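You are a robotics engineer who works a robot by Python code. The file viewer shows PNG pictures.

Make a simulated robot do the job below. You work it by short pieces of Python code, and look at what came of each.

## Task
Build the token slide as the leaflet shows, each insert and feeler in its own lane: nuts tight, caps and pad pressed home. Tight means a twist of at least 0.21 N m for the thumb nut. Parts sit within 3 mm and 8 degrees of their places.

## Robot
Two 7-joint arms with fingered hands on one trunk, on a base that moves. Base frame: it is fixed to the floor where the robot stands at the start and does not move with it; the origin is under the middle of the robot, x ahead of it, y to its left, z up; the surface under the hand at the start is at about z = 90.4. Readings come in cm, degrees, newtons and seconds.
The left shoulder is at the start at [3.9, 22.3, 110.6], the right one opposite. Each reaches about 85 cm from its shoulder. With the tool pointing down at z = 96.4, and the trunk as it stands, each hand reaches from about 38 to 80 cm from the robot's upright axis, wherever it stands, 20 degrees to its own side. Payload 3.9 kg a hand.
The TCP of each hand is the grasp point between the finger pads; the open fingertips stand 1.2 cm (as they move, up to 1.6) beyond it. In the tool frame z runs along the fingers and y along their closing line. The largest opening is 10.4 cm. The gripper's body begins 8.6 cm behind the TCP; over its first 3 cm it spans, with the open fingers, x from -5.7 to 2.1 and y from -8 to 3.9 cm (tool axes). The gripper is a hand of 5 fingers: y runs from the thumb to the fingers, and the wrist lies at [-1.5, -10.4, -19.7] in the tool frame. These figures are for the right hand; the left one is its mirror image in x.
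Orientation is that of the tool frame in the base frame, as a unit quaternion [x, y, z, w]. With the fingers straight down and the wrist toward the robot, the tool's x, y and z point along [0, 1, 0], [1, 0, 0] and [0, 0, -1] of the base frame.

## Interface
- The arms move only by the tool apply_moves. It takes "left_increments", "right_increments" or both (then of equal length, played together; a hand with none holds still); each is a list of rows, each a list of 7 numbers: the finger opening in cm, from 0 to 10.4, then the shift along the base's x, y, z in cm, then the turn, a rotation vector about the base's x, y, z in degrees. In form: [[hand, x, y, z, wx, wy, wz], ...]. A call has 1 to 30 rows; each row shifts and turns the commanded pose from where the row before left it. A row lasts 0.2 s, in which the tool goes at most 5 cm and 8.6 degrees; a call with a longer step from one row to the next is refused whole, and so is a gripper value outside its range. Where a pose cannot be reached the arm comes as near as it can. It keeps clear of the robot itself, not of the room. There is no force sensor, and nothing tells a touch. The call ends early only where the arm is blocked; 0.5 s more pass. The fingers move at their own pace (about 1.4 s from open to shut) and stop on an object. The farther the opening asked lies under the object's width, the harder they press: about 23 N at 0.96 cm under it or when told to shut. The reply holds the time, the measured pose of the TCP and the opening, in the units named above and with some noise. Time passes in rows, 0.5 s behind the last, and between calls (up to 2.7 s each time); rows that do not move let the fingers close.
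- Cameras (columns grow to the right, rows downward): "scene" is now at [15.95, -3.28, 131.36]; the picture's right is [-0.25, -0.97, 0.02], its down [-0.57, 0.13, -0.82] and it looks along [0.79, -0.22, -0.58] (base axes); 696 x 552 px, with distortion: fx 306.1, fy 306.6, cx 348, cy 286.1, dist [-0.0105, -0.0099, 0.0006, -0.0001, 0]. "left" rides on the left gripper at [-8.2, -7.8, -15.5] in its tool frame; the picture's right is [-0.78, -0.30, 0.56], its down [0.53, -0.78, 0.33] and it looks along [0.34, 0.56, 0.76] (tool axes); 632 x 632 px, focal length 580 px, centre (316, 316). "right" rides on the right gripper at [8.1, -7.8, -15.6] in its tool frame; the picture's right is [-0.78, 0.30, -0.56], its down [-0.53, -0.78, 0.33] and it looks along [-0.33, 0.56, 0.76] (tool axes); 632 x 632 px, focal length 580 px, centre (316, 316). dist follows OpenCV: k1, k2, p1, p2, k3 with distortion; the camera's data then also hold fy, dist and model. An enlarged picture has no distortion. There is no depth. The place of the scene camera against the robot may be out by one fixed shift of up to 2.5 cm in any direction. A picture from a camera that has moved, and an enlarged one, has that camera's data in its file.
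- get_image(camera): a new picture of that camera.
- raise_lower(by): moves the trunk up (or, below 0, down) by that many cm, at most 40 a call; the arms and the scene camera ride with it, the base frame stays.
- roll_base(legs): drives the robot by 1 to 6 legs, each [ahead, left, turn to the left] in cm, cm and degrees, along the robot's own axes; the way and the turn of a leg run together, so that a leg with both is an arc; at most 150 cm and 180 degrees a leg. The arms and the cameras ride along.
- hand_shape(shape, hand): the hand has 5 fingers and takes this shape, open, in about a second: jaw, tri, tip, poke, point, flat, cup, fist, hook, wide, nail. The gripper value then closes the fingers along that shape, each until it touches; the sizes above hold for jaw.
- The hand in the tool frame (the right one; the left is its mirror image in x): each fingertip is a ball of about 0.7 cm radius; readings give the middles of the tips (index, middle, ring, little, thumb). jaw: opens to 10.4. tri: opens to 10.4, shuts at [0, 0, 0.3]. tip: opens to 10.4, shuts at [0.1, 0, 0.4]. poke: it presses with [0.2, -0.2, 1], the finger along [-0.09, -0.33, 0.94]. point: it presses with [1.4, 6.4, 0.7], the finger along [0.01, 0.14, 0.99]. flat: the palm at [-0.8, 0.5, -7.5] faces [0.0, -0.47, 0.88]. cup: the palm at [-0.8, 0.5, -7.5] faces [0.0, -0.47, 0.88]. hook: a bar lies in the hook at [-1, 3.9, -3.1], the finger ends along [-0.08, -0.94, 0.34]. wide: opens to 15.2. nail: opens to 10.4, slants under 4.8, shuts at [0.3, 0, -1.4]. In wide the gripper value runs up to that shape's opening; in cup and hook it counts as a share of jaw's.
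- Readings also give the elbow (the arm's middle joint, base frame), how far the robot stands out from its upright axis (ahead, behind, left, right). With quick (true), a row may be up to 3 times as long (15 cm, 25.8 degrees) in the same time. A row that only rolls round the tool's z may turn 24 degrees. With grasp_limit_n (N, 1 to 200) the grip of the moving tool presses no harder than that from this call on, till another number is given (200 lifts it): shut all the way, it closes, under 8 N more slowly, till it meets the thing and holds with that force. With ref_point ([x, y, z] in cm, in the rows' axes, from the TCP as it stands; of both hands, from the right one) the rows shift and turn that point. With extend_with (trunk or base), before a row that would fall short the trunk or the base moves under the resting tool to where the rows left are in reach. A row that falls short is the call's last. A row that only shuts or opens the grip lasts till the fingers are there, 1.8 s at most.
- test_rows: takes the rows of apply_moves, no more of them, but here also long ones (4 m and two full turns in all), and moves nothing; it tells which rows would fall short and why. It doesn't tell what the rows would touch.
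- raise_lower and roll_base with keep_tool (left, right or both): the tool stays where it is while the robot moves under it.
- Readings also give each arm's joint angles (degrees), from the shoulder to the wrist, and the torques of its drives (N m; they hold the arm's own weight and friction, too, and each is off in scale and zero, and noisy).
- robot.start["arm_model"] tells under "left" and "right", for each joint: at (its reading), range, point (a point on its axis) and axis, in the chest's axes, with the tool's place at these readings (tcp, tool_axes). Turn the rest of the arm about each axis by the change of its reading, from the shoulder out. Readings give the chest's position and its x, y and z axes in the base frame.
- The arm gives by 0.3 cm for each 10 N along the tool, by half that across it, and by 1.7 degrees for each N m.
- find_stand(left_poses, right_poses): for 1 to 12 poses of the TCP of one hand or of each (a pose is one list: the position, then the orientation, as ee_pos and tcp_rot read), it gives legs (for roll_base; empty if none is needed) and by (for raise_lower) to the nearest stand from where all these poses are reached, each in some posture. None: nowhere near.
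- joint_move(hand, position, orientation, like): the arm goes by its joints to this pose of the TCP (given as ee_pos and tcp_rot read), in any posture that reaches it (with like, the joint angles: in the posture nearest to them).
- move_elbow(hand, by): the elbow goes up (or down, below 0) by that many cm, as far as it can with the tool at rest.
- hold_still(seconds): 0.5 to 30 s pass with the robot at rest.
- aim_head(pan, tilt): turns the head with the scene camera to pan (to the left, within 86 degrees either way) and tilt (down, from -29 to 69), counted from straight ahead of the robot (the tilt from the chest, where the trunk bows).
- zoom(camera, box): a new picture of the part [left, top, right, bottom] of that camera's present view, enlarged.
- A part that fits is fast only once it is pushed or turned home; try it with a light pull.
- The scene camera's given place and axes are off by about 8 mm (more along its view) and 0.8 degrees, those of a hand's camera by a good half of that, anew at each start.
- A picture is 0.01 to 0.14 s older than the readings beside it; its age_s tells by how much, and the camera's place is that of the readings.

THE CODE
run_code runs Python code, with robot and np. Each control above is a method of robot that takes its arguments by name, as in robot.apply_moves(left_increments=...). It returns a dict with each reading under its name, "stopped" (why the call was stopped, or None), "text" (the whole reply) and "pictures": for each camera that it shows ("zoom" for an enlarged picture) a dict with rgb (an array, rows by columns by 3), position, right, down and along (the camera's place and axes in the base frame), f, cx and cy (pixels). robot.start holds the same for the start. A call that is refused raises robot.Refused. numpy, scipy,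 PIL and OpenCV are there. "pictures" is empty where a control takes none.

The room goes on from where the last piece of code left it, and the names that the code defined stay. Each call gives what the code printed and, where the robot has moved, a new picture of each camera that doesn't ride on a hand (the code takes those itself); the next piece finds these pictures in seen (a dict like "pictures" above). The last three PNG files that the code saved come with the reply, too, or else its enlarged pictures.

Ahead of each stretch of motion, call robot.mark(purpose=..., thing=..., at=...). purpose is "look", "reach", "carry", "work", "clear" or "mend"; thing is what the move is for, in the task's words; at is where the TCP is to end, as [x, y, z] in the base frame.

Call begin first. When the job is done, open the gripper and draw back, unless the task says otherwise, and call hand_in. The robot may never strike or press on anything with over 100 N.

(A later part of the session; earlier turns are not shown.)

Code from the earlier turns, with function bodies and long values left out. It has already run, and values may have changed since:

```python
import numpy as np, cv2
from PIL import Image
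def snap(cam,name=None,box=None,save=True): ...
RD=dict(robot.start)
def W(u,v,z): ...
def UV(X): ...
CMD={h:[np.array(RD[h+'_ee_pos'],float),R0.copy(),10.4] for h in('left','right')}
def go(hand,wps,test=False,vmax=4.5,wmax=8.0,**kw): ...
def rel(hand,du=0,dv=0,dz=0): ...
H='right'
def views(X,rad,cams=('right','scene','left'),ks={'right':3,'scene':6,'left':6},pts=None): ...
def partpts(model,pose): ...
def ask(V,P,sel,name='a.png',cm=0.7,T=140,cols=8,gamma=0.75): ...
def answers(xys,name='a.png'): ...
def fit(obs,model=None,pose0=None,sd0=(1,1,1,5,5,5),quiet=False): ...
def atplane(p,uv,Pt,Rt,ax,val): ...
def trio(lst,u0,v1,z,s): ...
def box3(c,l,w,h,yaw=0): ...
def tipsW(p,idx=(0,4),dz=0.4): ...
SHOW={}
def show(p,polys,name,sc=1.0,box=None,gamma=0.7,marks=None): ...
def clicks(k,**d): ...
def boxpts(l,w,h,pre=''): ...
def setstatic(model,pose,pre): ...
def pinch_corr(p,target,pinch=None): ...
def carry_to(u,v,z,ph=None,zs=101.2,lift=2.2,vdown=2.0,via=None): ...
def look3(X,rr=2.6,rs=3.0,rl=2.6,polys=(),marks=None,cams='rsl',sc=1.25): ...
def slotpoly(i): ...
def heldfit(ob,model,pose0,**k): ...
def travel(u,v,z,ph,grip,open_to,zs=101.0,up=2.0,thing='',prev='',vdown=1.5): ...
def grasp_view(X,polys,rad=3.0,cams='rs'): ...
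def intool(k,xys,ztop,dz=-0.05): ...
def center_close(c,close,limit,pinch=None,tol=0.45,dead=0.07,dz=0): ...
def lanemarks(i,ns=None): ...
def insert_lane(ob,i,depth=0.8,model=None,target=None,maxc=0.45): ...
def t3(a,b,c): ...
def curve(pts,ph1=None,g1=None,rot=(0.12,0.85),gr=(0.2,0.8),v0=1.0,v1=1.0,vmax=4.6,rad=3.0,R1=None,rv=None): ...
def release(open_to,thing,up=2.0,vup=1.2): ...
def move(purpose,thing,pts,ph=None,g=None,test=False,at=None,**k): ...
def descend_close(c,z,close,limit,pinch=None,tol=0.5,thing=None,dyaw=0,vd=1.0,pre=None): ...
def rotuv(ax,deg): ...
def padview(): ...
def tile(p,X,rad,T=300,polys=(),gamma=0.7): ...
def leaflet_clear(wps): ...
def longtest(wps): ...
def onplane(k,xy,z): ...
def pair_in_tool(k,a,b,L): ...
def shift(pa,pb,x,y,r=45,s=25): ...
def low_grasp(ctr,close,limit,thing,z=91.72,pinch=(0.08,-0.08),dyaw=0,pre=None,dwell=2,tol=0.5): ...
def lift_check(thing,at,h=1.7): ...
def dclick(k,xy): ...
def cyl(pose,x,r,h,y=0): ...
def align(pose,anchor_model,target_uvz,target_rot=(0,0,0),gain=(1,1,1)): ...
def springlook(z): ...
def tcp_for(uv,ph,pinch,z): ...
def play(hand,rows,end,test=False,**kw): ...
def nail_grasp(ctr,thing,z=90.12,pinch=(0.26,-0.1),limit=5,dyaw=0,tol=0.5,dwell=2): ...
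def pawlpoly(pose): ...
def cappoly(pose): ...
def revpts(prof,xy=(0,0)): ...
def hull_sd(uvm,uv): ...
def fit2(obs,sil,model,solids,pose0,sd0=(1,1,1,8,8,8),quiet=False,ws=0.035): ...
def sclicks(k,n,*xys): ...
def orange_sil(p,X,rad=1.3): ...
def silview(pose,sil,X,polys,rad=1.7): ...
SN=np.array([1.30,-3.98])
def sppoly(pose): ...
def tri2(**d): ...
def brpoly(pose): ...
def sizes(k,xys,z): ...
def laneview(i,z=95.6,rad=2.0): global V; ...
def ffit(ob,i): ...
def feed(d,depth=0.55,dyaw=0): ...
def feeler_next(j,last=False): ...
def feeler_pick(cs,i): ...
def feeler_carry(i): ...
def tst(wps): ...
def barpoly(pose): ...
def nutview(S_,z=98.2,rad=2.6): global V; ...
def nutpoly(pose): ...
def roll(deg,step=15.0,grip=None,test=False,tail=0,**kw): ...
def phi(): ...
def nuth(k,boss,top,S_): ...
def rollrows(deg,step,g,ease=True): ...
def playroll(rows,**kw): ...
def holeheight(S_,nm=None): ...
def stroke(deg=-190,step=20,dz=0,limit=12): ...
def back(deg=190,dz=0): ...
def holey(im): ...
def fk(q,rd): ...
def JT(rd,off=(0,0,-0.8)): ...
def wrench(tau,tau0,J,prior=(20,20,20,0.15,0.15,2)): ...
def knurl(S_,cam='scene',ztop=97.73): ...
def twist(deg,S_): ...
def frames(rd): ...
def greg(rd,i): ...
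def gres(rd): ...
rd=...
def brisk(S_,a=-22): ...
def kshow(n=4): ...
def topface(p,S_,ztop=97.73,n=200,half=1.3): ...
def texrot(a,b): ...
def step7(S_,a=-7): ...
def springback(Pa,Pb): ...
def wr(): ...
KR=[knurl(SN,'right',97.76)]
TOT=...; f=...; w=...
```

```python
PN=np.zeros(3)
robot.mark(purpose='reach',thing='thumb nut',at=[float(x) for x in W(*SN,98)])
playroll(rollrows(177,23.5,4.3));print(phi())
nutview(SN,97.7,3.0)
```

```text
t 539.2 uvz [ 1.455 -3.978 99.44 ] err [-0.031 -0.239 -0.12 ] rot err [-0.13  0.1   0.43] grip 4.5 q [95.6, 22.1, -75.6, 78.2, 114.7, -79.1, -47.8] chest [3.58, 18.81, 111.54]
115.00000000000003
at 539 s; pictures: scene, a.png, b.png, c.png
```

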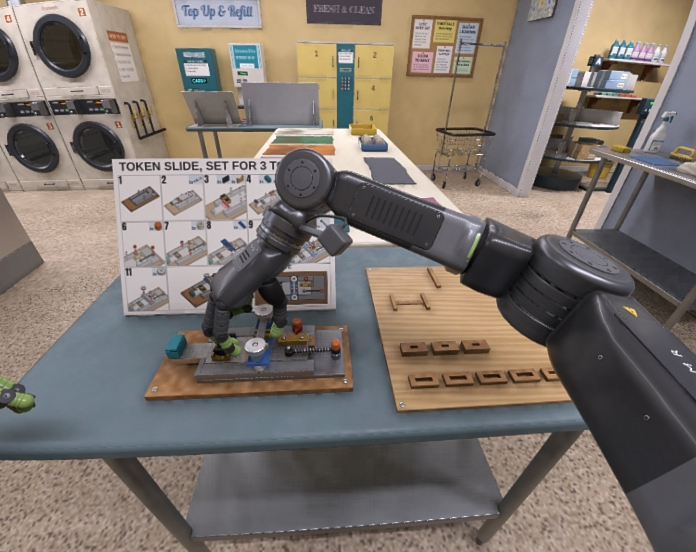

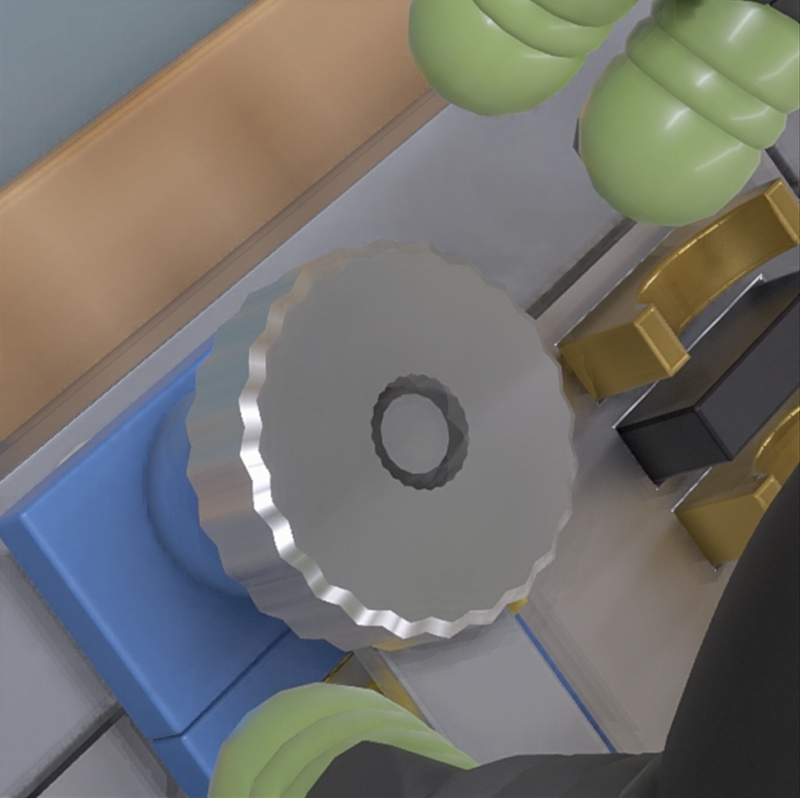

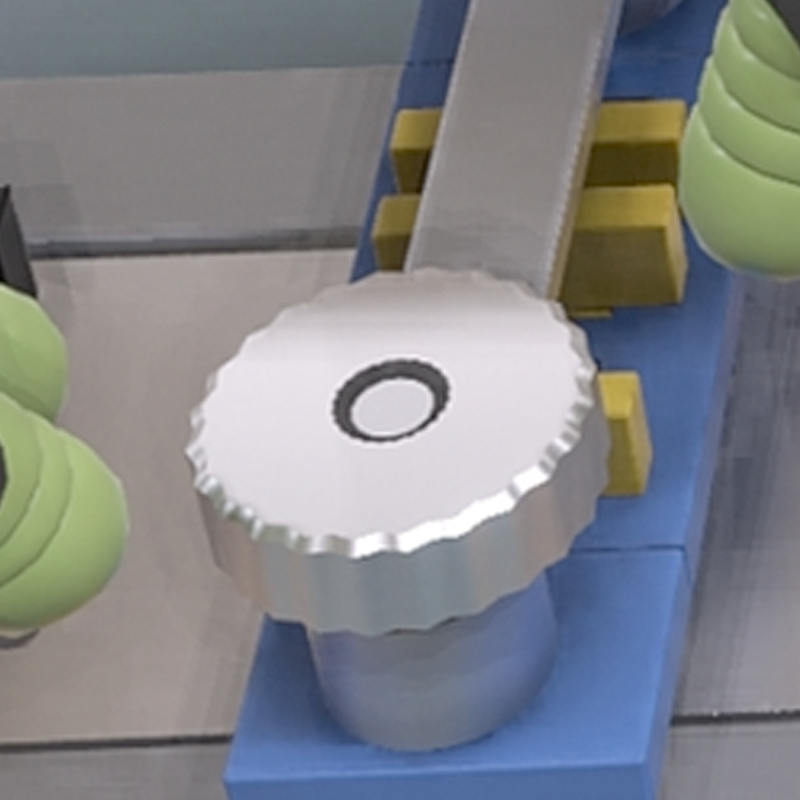

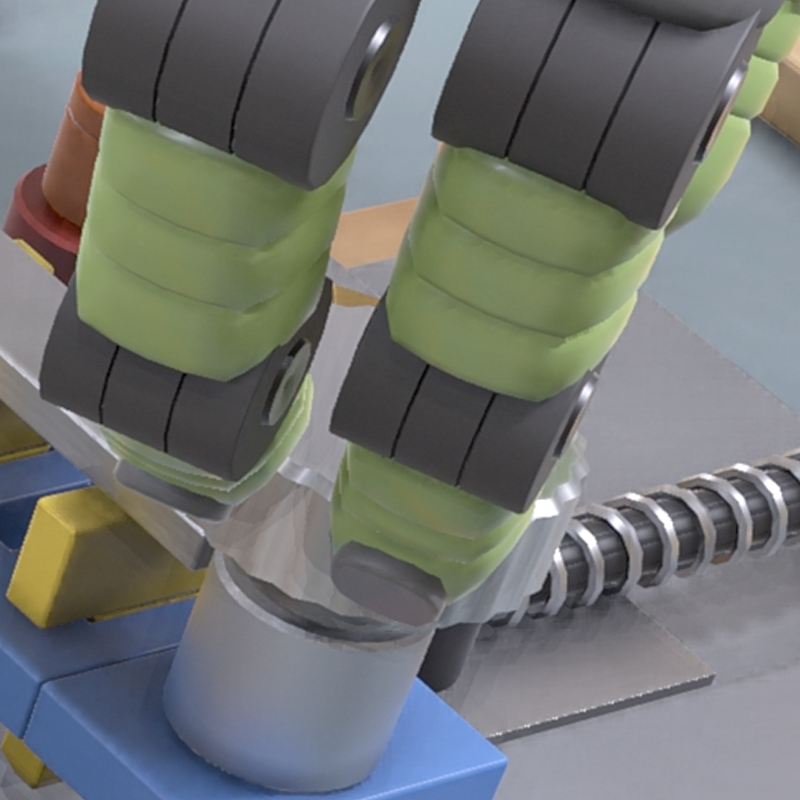

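```python
import inspect
print(CMD[H], phi())
```

```text
[array([52.611, 19.099, 99.56 ]), array([[-0.971, -0.241, -0.   ],
       [-0.241,  0.971,  0.   ],
       [ 0.   , -0.   , -1.   ]]), 4.3] 115.00000000000003
at 539 s; pictures: none, as the robot has not moved
```

View a.png

```text
The path a.png is not an absolute path, it should start with `/`. Maybe you meant /a.png?
```

```python
c=intool('a',[(420,432)],97.74,dz=0.1)[0]; d=CMD[H][1]@np.r_[c[:2]-[0,0.02],0]; print(d, UV(CMD[H][0]), UV(CMD[H][0]+d))
import os;print(os.getcwd())
p,o,sc=SHOW['a'];im=Image.open('a.png').convert('RGB');a=np.array(im);cv2.circle(a,(420,432),3,(255,0,0),-1);Image.fromarray(a).save('b.png')
```

```text
in tool [[-0.19, 0.09, 1.92]] mean [-0.19  0.09  1.92]
[ 0.166  0.116 -0.   ] [ 1.214 -3.994 99.56 ] [ 1.068 -3.853 99.56 ]
/workdir/runs/start0
at 539 s; pictures: b.png
```

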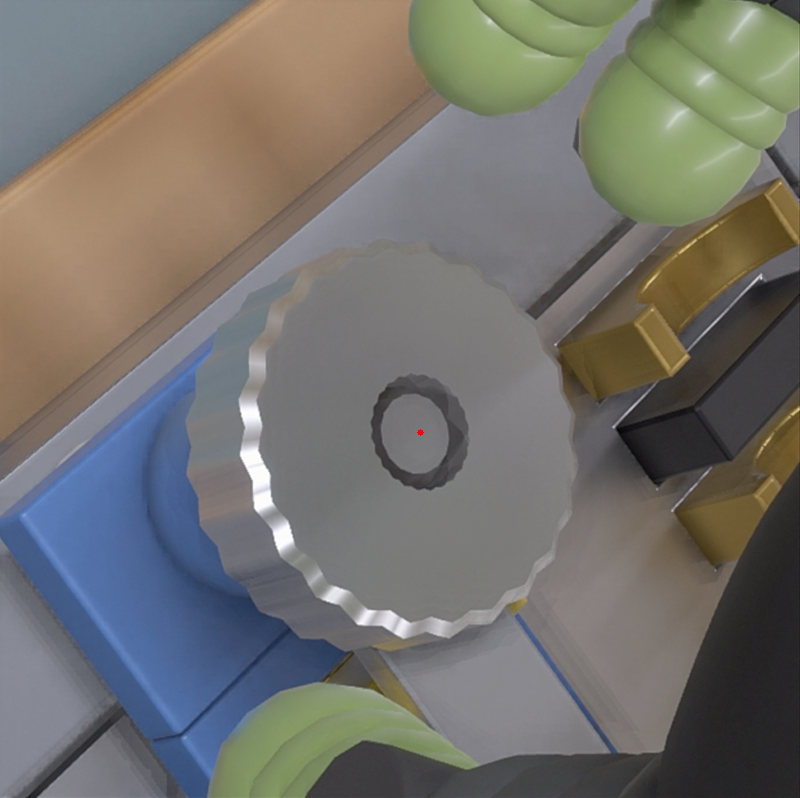

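```python
P=CMD[H][0]+d;P2=P.copy();P2[2]=98.0
robot.mark(purpose='reach',thing='near thumb nut',at=[float(x) for x in P2])
Pm=P.copy();Pm[2]=99.0
go(H,[(Pm,None,4.3,0.6),(P2,None,4.3,0.5)])
robot.mark(purpose='work',thing='near thumb nut',at=[float(x) for x in P2])
go(H,[(None,None,0.0),(None,None,None),(None,None,None),(None,None,None),(None,None,None)],grasp_limit_n=200)
print(RD['right_fingertips'],wr(),RD.get('right_gripper'),gres(RD).round(2))
KR.append(knurl(SN,'right'))
print({k:v for k,v in RD.items() if 'right' in k})
```

```text
t 540.3 uvz [ 1.317 -3.74  97.74 ] err [ 0.063 -0.266 -0.26 ] rot err [-0.16  0.33  0.54] grip 4.5 q [94.9, 21.9, -75.6, 78.2, 113.9, -78.6, -48.0] chest [3.58, 18.7, 110.84]
t 542.4 uvz [ 1.301 -3.763 97.73 ] err [ 0.043 -0.246 -0.27 ] rot err [-0.04  0.34  0.65] grip 2.1 q [94.9, 22.0, -75.6, 78.4, 113.9, -78.5, -48.0] chest [3.61, 18.74, 110.84]
[[0.96, 1.72, 0.27], [-0.87, 1.61, 0.43], [-2.44, -0.62, -6.3], [-3.58, -0.66, -6.87], [-0.11, -1.95, 0.2]] [-1.34 -1.74  0.1   0.01  0.08  0.02] None [ 0.1   0.49 -0.37  0.1   0.18 -0.51  0.08]
{'right_ee_pos': [52.82, 18.97, 97.73], 'right_tcp_rot': [-0.127, 0.992, 0.0, -0.003], 'right_grip_width': 2.1, 'right_shape': 'tri', 'right_fingertips': [[0.96, 1.72, 0.27], [-0.87, 1.61, 0.43], [-2.44, -0.62, -6.3], [-3.58, -0.66, -6.87], [-0.11, -1.95, 0.2]], 'right_joint angles': [94.9, 22.0, -75.6, 78.4, 113.9, -78.5, -48.0], 'right_joint torques': [17.47, 1.92, 6.36, 0.81, 0.88, 0.06, 0.1], 'right_elbow': [38.92, -14.25, 110.62], "right joints allow a turn about the tool's z of": [230.0, -80.0]}
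at 542 s; pictures: scene, 1509_zoom.png
```

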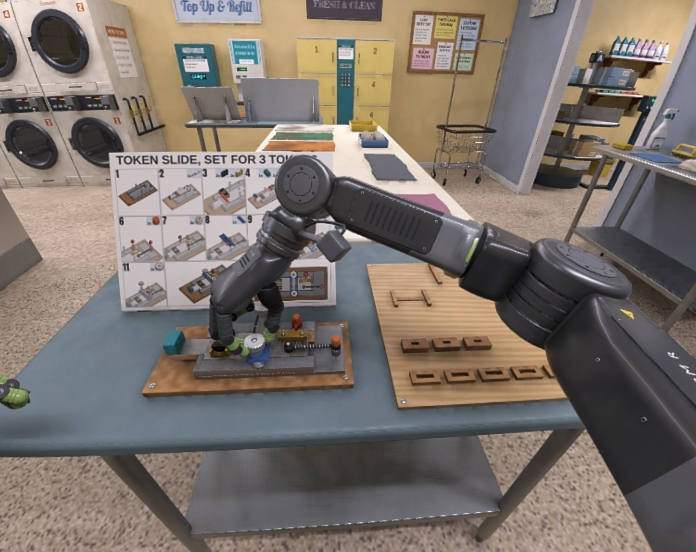

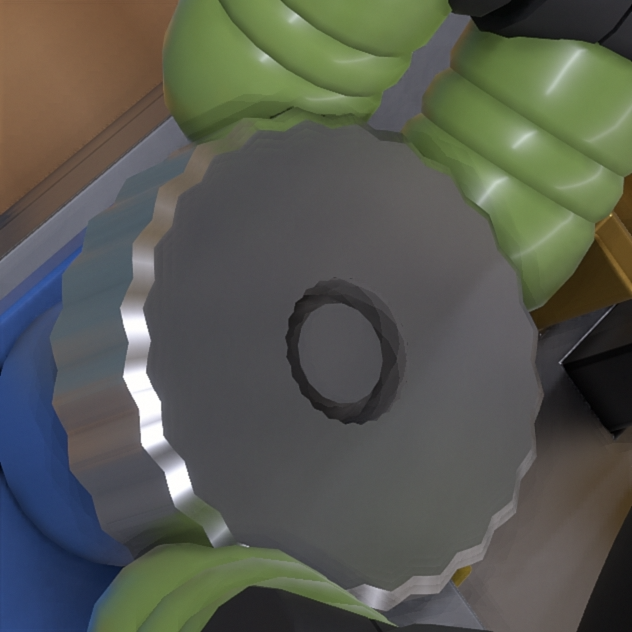

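```python
brisk(SN);kshow(2)
```

```text
t 543.9 uvz [ 1.344 -3.724 97.75 ] err [ 0.073 -0.296 -0.25 ] rot err [0.24 0.1  0.95] grip 2.05 q [96.8, 27.7, -79.2, 90.1, 104.3, -66.3, -21.8] chest [3.77, 18.71, 111.0]
93 [ 0.69 -0.07  0.69  1.1   0.74 -0.27  0.24] [[0.97, 1.77, 0.26], [-0.92, 1.64, 0.32], [-0.18, -1.89, 0.16]] [-4.02 -1.03  2.44  0.05 -0.09 -0.17]
at 544 s; pictures: scene, d.png
```

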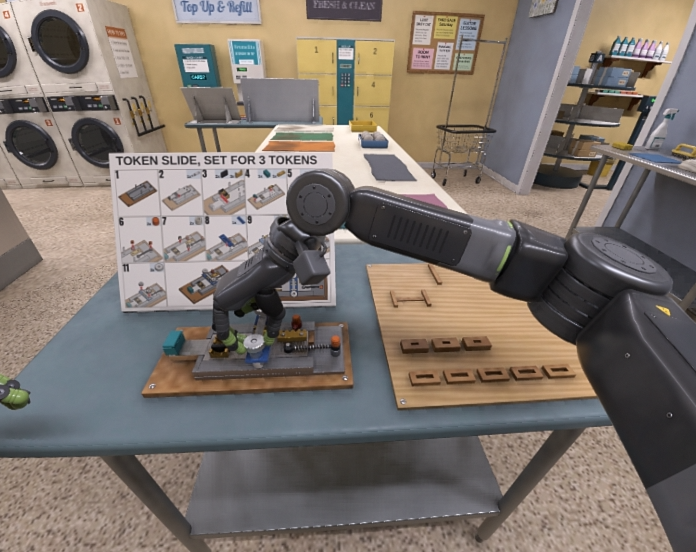

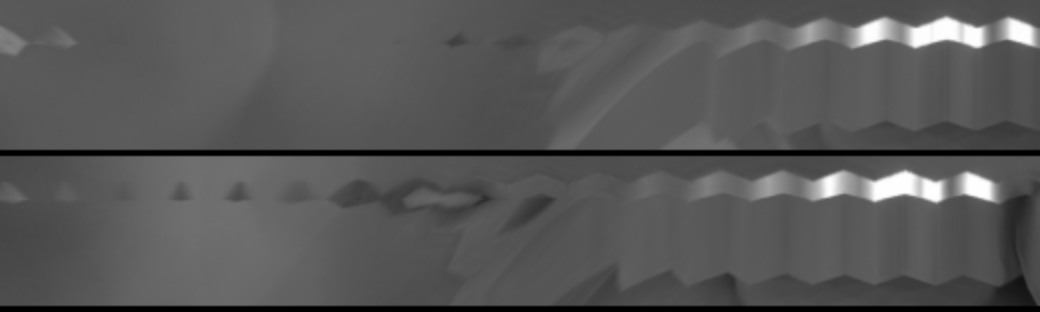

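```python
brisk(SN);kshow(3)
```

```text
t 544.7 uvz [ 1.348 -3.846 97.85 ] err [-0.047 -0.276 -0.15 ] rot err [0.03 0.11 0.77] grip 2.01 q [102.6, 30.4, -85.4, 99.7, 90.8, -60.2, 10.6] chest [3.72, 18.75, 110.69]
71 [ 0.77  0.81  1.48  0.17 -0.09  0.37  0.11] [[0.91, 1.56, 0.41], [-0.88, 1.72, 0.4], [0.15, -1.92, 0.26]] [-0.89 -0.58  2.86  0.19 -0.24 -0.18]
at 545 s; pictures: scene, d.png
```

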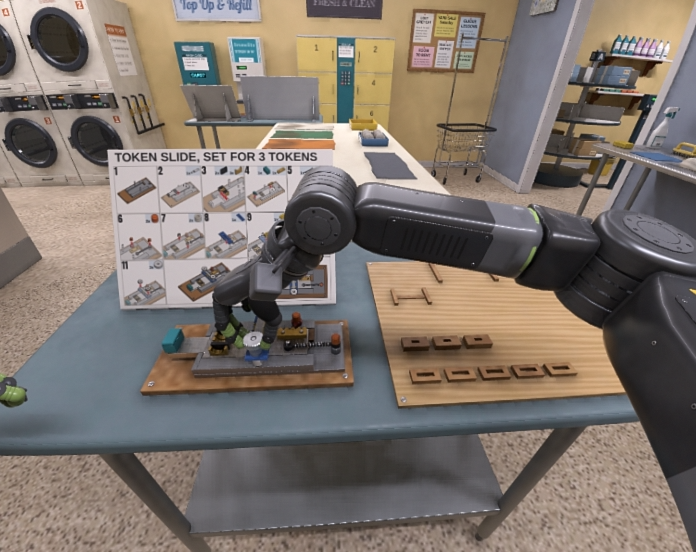

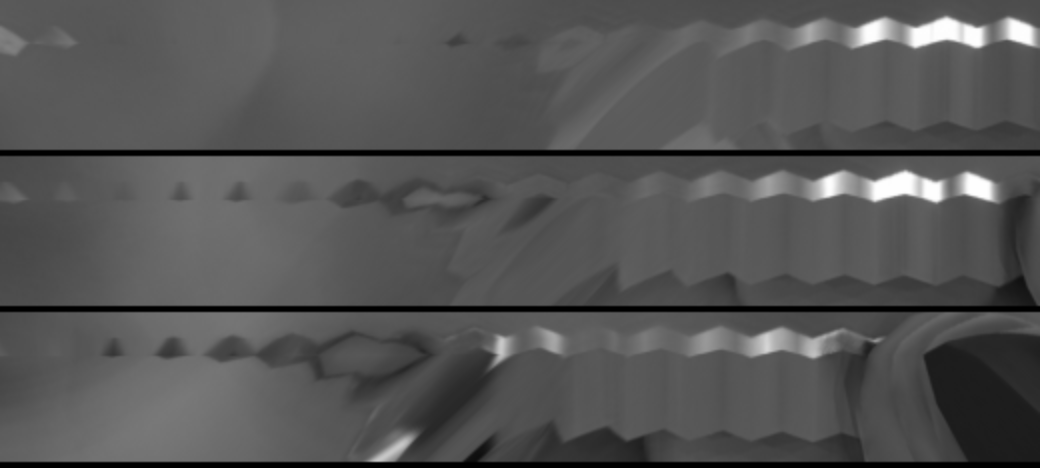

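```python
step7(SN);kshow(3);print(RD['right_fingertips'])
```

```text
t 545.3 uvz [ 1.351 -3.866 97.84 ] err [-0.067 -0.276 -0.16 ] rot err [0.18 0.18 0.7 ] grip 2.01 q [103.7, 30.5, -86.7, 101.9, 85.8, -60.5, 21.1] chest [3.72, 18.77, 110.61]
64 [ 1.53  1.21  1.01 -0.88 -0.56 -0.16  0.13] [1.06, -0.88, 0.15] [ 0.66 -1.75  3.11 -0.13 -0.16 -0.36]
[[1.06, 1.61, 0.42], [-0.88, 1.72, 0.4], [-2.42, -0.49, -6.64], [-3.62, -0.47, -7.12], [0.15, -1.92, 0.26]]
at 545 s; pictures: scene, d.png
```

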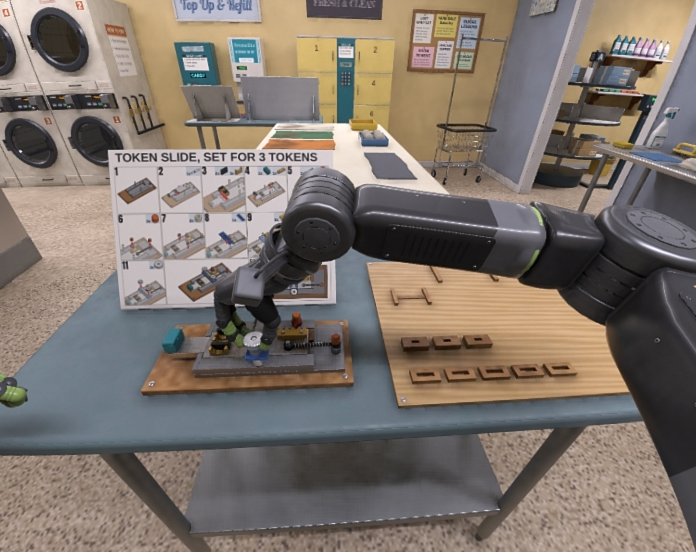

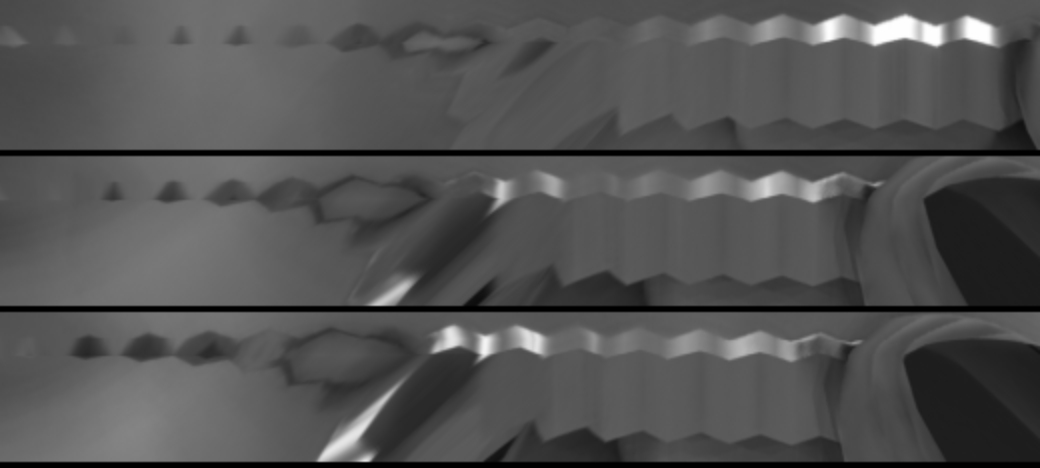

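```python
step7(SN,-10);kshow(3);print(RD['right_fingertips'])
```

```text
t 546.0 uvz [ 1.316 -3.893 97.85 ] err [-0.087 -0.236 -0.15 ] rot err [-0.   -0.    0.76] grip 2.01 q [105.4, 29.7, -88.3, 104.7, 78.7, -62.9, 36.2] chest [3.69, 18.74, 110.61]
54 [ 1.44  0.85  0.94 -1.07 -0.7  -0.04  0.11] [0.97, -0.88, 0.08] [ 1.76 -0.5   2.5  -0.12 -0.13 -0.32]
[[0.97, 1.59, 0.31], [-0.88, 1.72, 0.4], [-2.42, -0.49, -6.64], [-3.62, -0.47, -7.12], [0.08, -1.89, 0.19]]
at 546 s; pictures: scene, d.png
```

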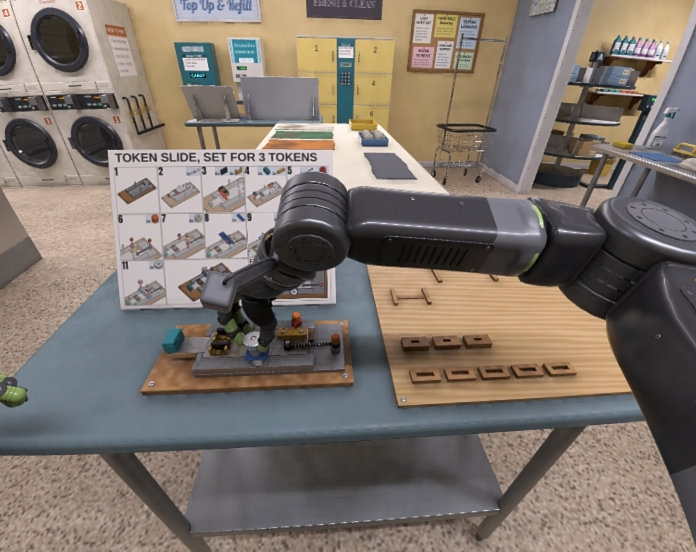

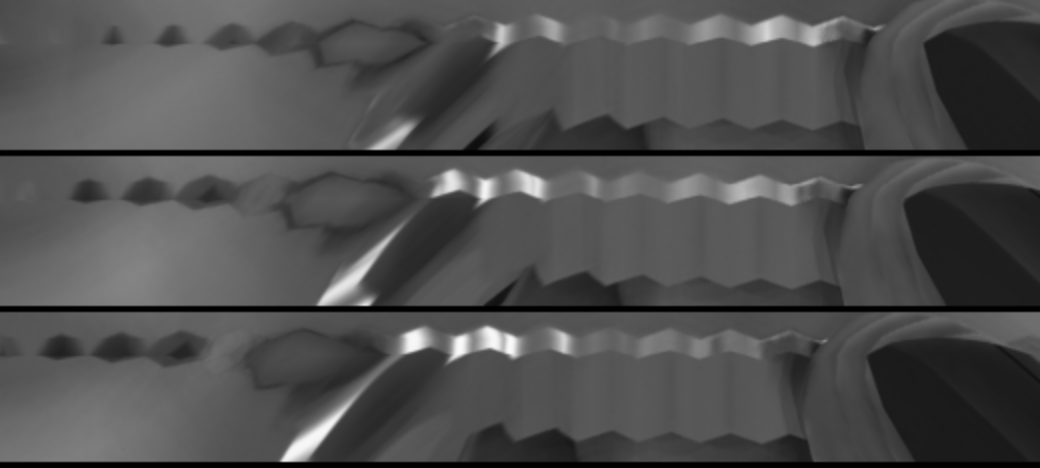

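```python
step7(SN,-10);kshow(3);print(RD['right_fingertips'])
```

```text
t 546.5 uvz [ 1.316 -3.893 97.86 ] err [-0.087 -0.236 -0.14 ] rot err [0.16 0.05 0.86] grip 2.01 q [106.6, 28.4, -89.4, 106.6, 73.3, -66.9, 49.8] chest [3.7, 18.81, 110.61]
44 [ 1.72  1.34  0.49 -0.85 -0.78 -0.5   0.12] [0.97, -0.88, -0.03] [ 0.72 -1.85  2.33 -0.16 -0.32 -0.46]
[[0.97, 1.59, 0.31], [-0.88, 1.72, 0.4], [-2.42, -0.49, -6.64], [-3.62, -0.47, -7.12], [-0.03, -1.73, 0.17]]
at 547 s; pictures: scene, d.png
```

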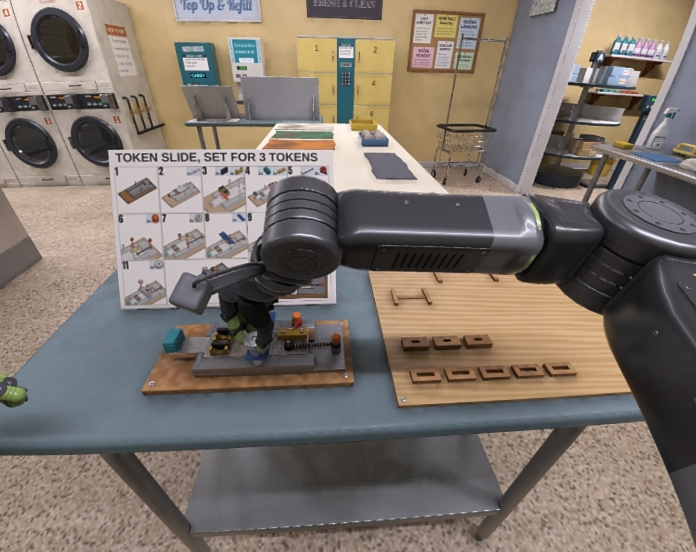

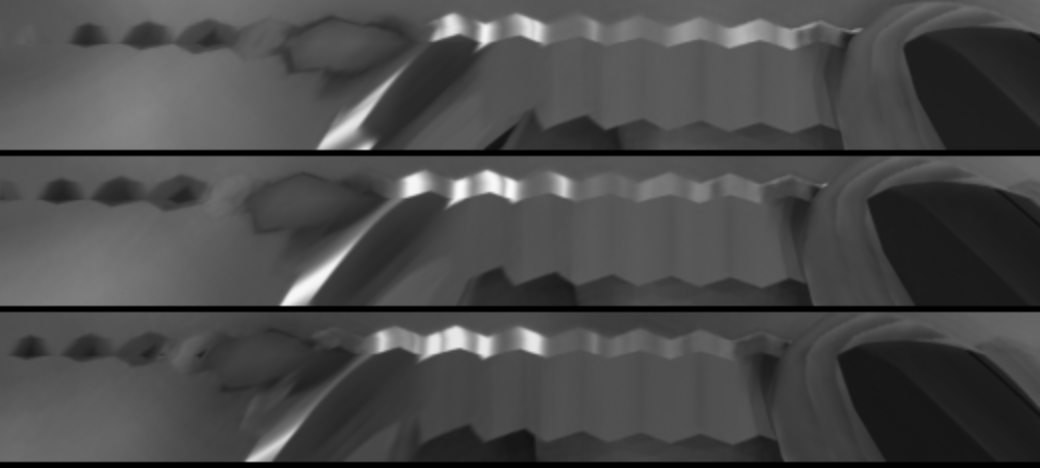

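```python
ws=[]
for i in range(8):
    LP=snap('right','rLoad',save=False);rd=LP['rd']
    ws.append(wrench(gres(rd),np.zeros(7),JT(rd),prior=(20,20,20,0.3,0.3,2))[0])
ws=np.array(ws);print(ws.round(2),ws.mean(0).round(2),ws.std(0).round(2));print(rd['right_fingertips'])
```

```text
Traceback (most recent call last):
  File "code242", line 4, in <module>
    ws.append(wrench(gres(rd),np.zeros(7),JT(rd),prior=(20,20,20,0.3,0.3,2))[0])
                     ~~~~^^^^
  File "code213", line 20, in gres
    def gres(rd): return np.array([rd['right_joint torques'][i]-greg(rd,i)@GM[i] for i in range(7)])
                                   ~~^^^^^^^^^^^^^^^^^^^^^^^
KeyError: 'right_joint torques'
at 547 s; pictures: none, as the robot has not moved
```

```python
LP=snap('right','rLoad',save=False)
robot.mark(purpose='clear',thing='near thumb nut',at=[float(x) for x in CMD[H][0]])
go(H,[(None,None,4.3)])
UP=snap('right','rUnl',save=False);springback(LP,UP);print(wr(),RD['right_fingertips'])
KR.append(knurl(SN,'right'));kshow(2)
```

```text
t 548.9 uvz [ 1.448 -3.735 97.89 ] err [ 0.043 -0.396 -0.11 ] rot err [0.01 0.26 0.6 ] grip 4.29 q [106.7, 28.2, -89.4, 106.3, 73.4, -67.2, 49.8] chest [3.72, 18.72, 110.61]
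n 217 shift [ 0.129 -0.107  0.042] turn [-0.11   0.078 -0.298] res 0.111
[ 0.86  0.95 -0.43 -0.08  0.04  0.02] [[0.8, 2.84, 0.37], [-0.8, 2.77, 0.38], [-2.51, -0.69, -5.59], [-3.72, -0.8, -6.13], [-0.05, -2.89, 0.21]]
at 549 s; pictures: scene, d.png
```

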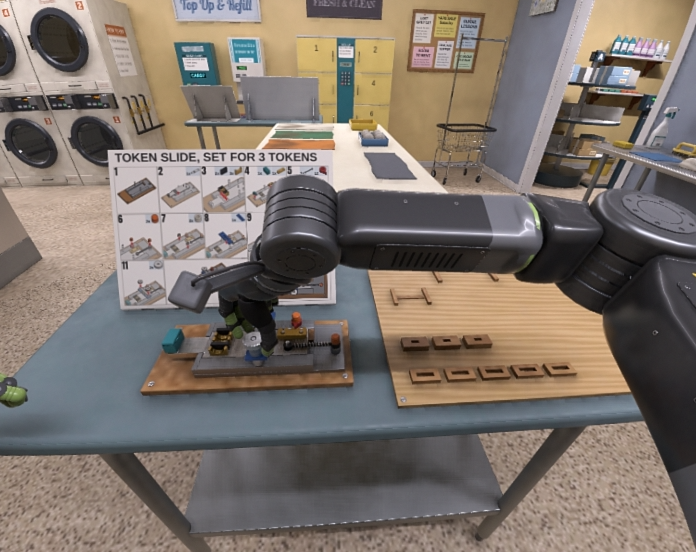

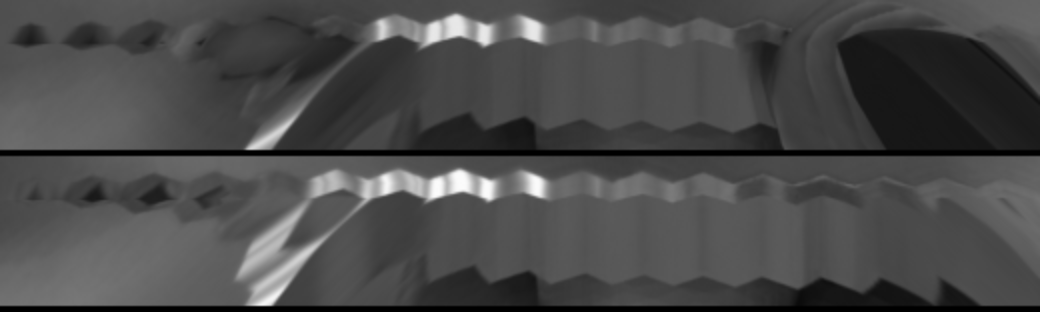

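```python
robot.mark(purpose='work',thing='near thumb nut',at=[float(x) for x in CMD[H][0]])
playroll(rollrows(71,23.5,4.3))
print(phi(),wr())
nutview(SN,97.73,2.2)
```

```text
t 550.2 uvz [ 1.483 -3.758 97.82 ] err [ 0.013 -0.426 -0.18 ] rot err [ 0.24 -0.09  0.77] grip 4.29 q [93.3, 22.0, -73.5, 78.8, 112.2, -79.5, -47.9] chest [3.64, 18.81, 111.06]
115.00000000000003 [ 0.98  0.59  0.6  -0.23  0.15  0.08]
at 550 s; pictures: scene, a.png, b.png, c.png
```

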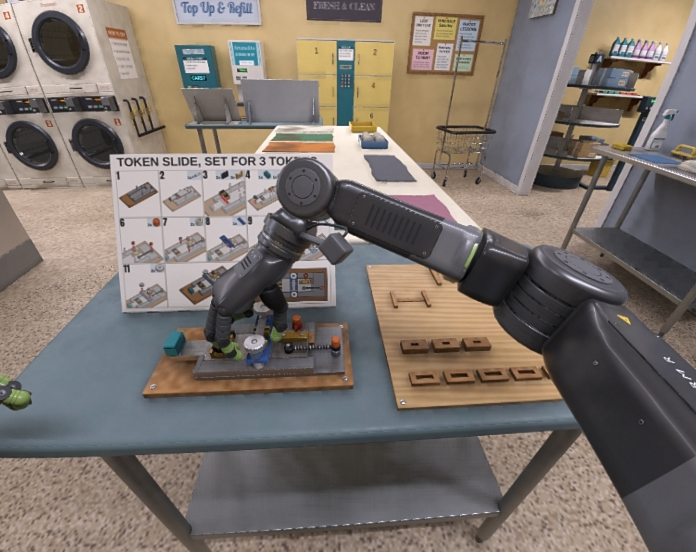

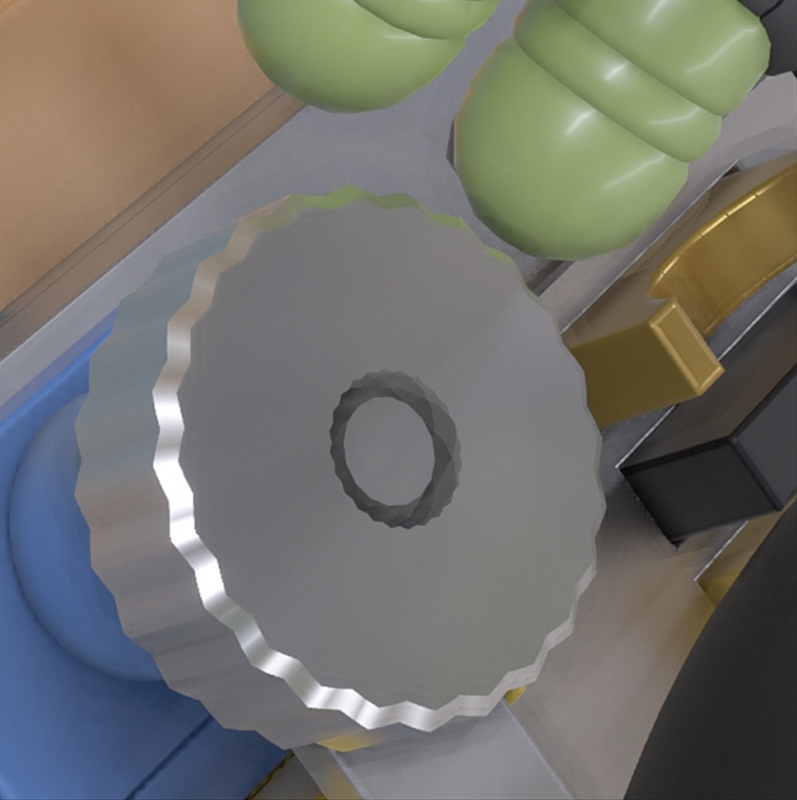

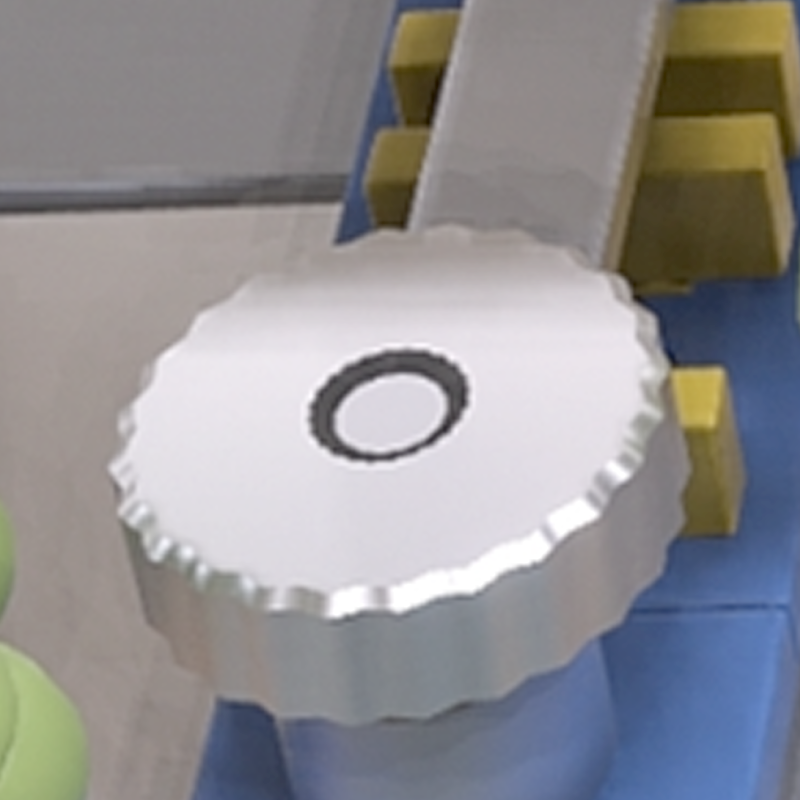

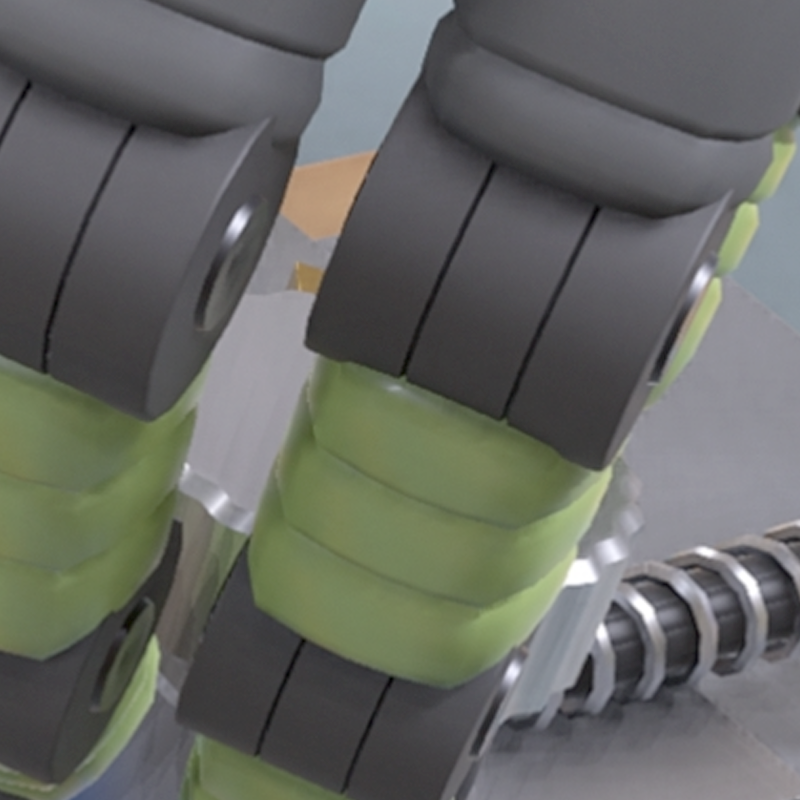

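```python
c=intool('a',[(395,449)],97.74,dz=0.1)[0]; d=CMD[H][1]@np.r_[c[:2]-[0,0.02],0]; print(d)
```

```text
in tool [[-0.08, 0.15, 0.36]] mean [-0.08  0.15  0.36]
[ 0.043  0.147 -0.   ]
at 550 s; pictures: none, as the robot has not moved
```

```python
P=CMD[H][0]+d
go(H,[(P,None,4.3),(None,None,0.0),(None,None,None),(None,None,None),(None,None,None),(None,None,None)],grasp_limit_n=200)
print(RD['right_fingertips'],wr());KR.append(knurl(SN,'right'))
step7(SN,-12);print(RD['right_fingertips']);kshow(2)
```

```text
t 552.5 uvz [ 1.048 -3.823 97.78 ] err [-0.01  -0.132 -0.22 ] rot err [ 0.13 -0.1   0.65] grip 2.14 q [93.4, 21.6, -73.6, 78.4, 112.0, -79.4, -47.8] chest [3.63, 18.81, 111.06]
[[0.81, 1.7, 0.43], [-0.93, 1.58, 0.42], [-2.57, -0.64, -6.38], [-3.63, -0.64, -6.99], [0.08, -1.88, 0.3]] [ 0.79  0.33  0.78 -0.05  0.01  0.02]
t 553.2 uvz [ 1.224 -3.89  97.77 ] err [-0.11  -0.292 -0.23 ] rot err [-0.12  0.23  0.47] grip 1.98 q [93.8, 24.7, -74.8, 84.7, 107.1, -73.1, -33.5] chest [3.59, 18.78, 111.06]
103 [ 1.7   0.8   1.09 -0.53 -0.46  0.78  0.05] [0.88, -0.97, -0.29] [ 2.06  0.72  2.09  0.02 -0.24 -0.3 ]
[[0.88, 1.59, 0.42], [-0.97, 1.63, 0.41], [-2.57, -0.37, -6.6], [-3.75, -0.57, -7.21], [-0.29, -1.89, 0.24]]
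at 553 s; pictures: scene, d.png
```

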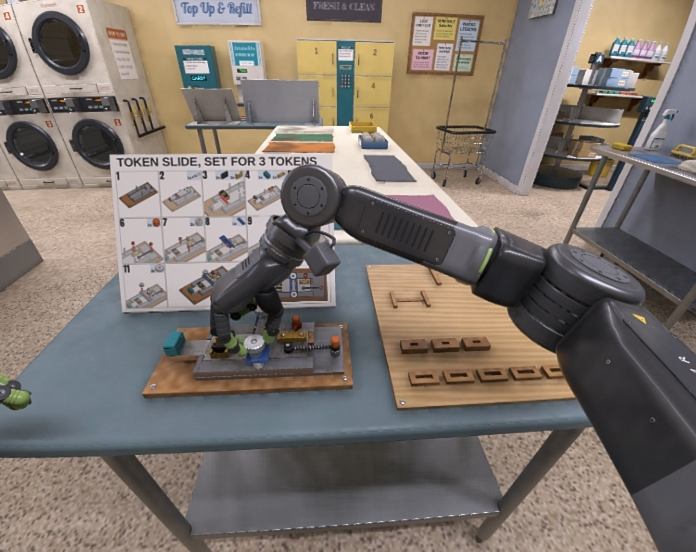

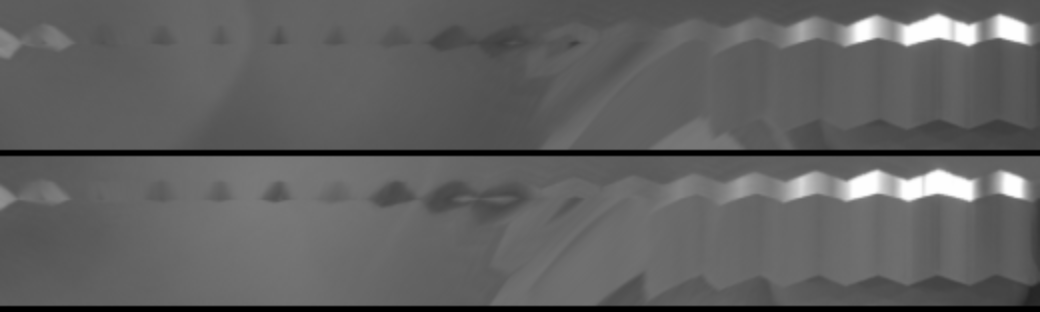

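```python
step7(SN,-7);print(RD['right_fingertips']);kshow(3)
```

```text
t 554.0 uvz [ 1.183 -3.888 97.75 ] err [-0.1   -0.252 -0.25 ] rot err [-0.1   0.35  0.94] grip 1.81 q [94.2, 26.2, -75.7, 88.1, 103.8, -70.0, -25.2] chest [3.6, 18.78, 111.06]
96 [ 0.9   0.35  0.33 -0.44 -0.2   0.28  0.07] [0.97, -0.7, -0.47] [ 1.13  0.28  0.83 -0.03 -0.02 -0.14]
[[0.97, 1.5, 0.38], [-0.7, 1.64, 0.4], [-2.57, -0.37, -6.6], [-3.75, -0.57, -7.21], [-0.47, -1.91, 0.24]]
at 554 s; pictures: scene, d.png
```

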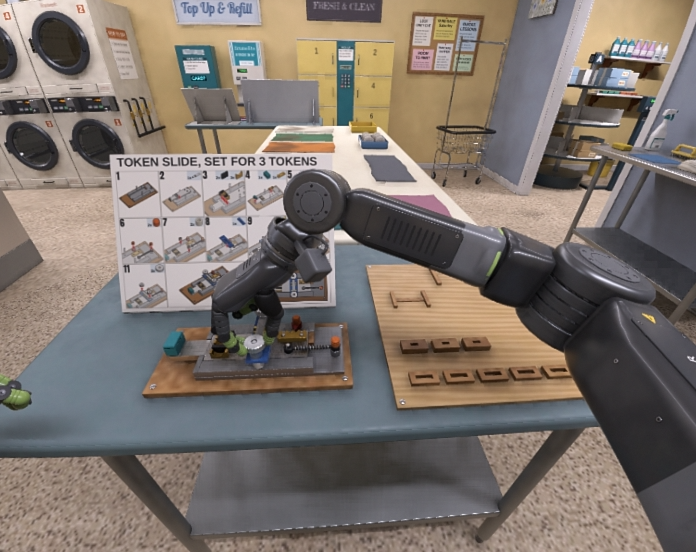

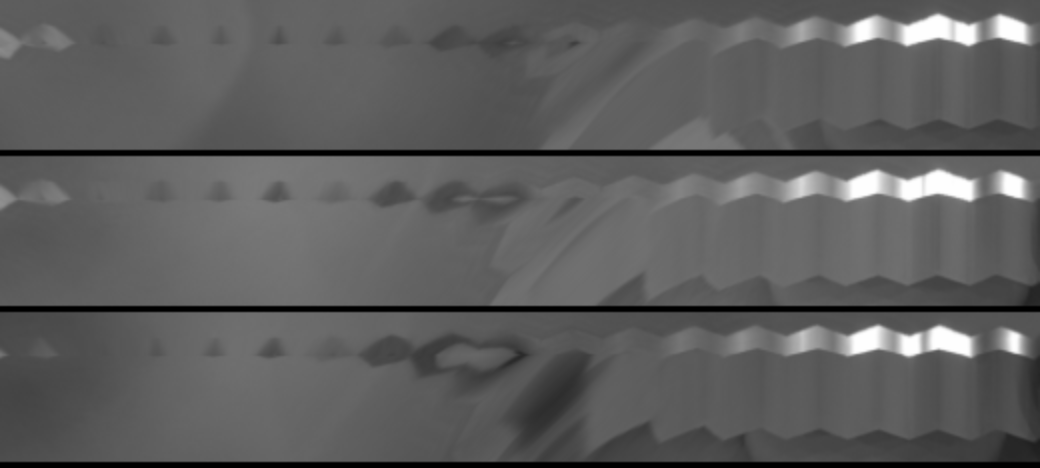

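```python
LP2=snap('right','rLoad2',save=False)
go(H,[(None,None,4.3)])
UP2=snap('right','rUnl2',save=False);springback(LP2,UP2);print(wr(),RD['right_fingertips'])
KR.append(knurl(SN,'right'));kshow(2)
Image.fromarray(np.hstack([LP2['rgb'],UP2['rgb']])).save('a.png')
Image.fromarray(np.hstack([LP['rgb'],UP['rgb']])).save('b.png')
```

```text
t 555.5 uvz [ 1.208 -3.863 97.8  ] err [-0.08  -0.282 -0.2  ] rot err [-0.1   0.23  0.71] grip 4.34 q [94.3, 26.2, -75.7, 88.1, 103.7, -69.9, -24.9] chest [3.63, 18.8, 111.06]
n 208 shift [-1.529 -0.68  -1.388] turn [ 5.138 -8.763 -1.873] res 18.036
[-0.19 -0.08  0.03  0.06  0.03 -0.  ] [[0.85, 2.77, 0.35], [-0.76, 2.88, 0.33], [-2.47, -0.7, -5.65], [-3.54, -0.85, -6.28], [-0.1, -3.05, 0.34]]
at 556 s; pictures: scene, d.png, a.png, b.png
```

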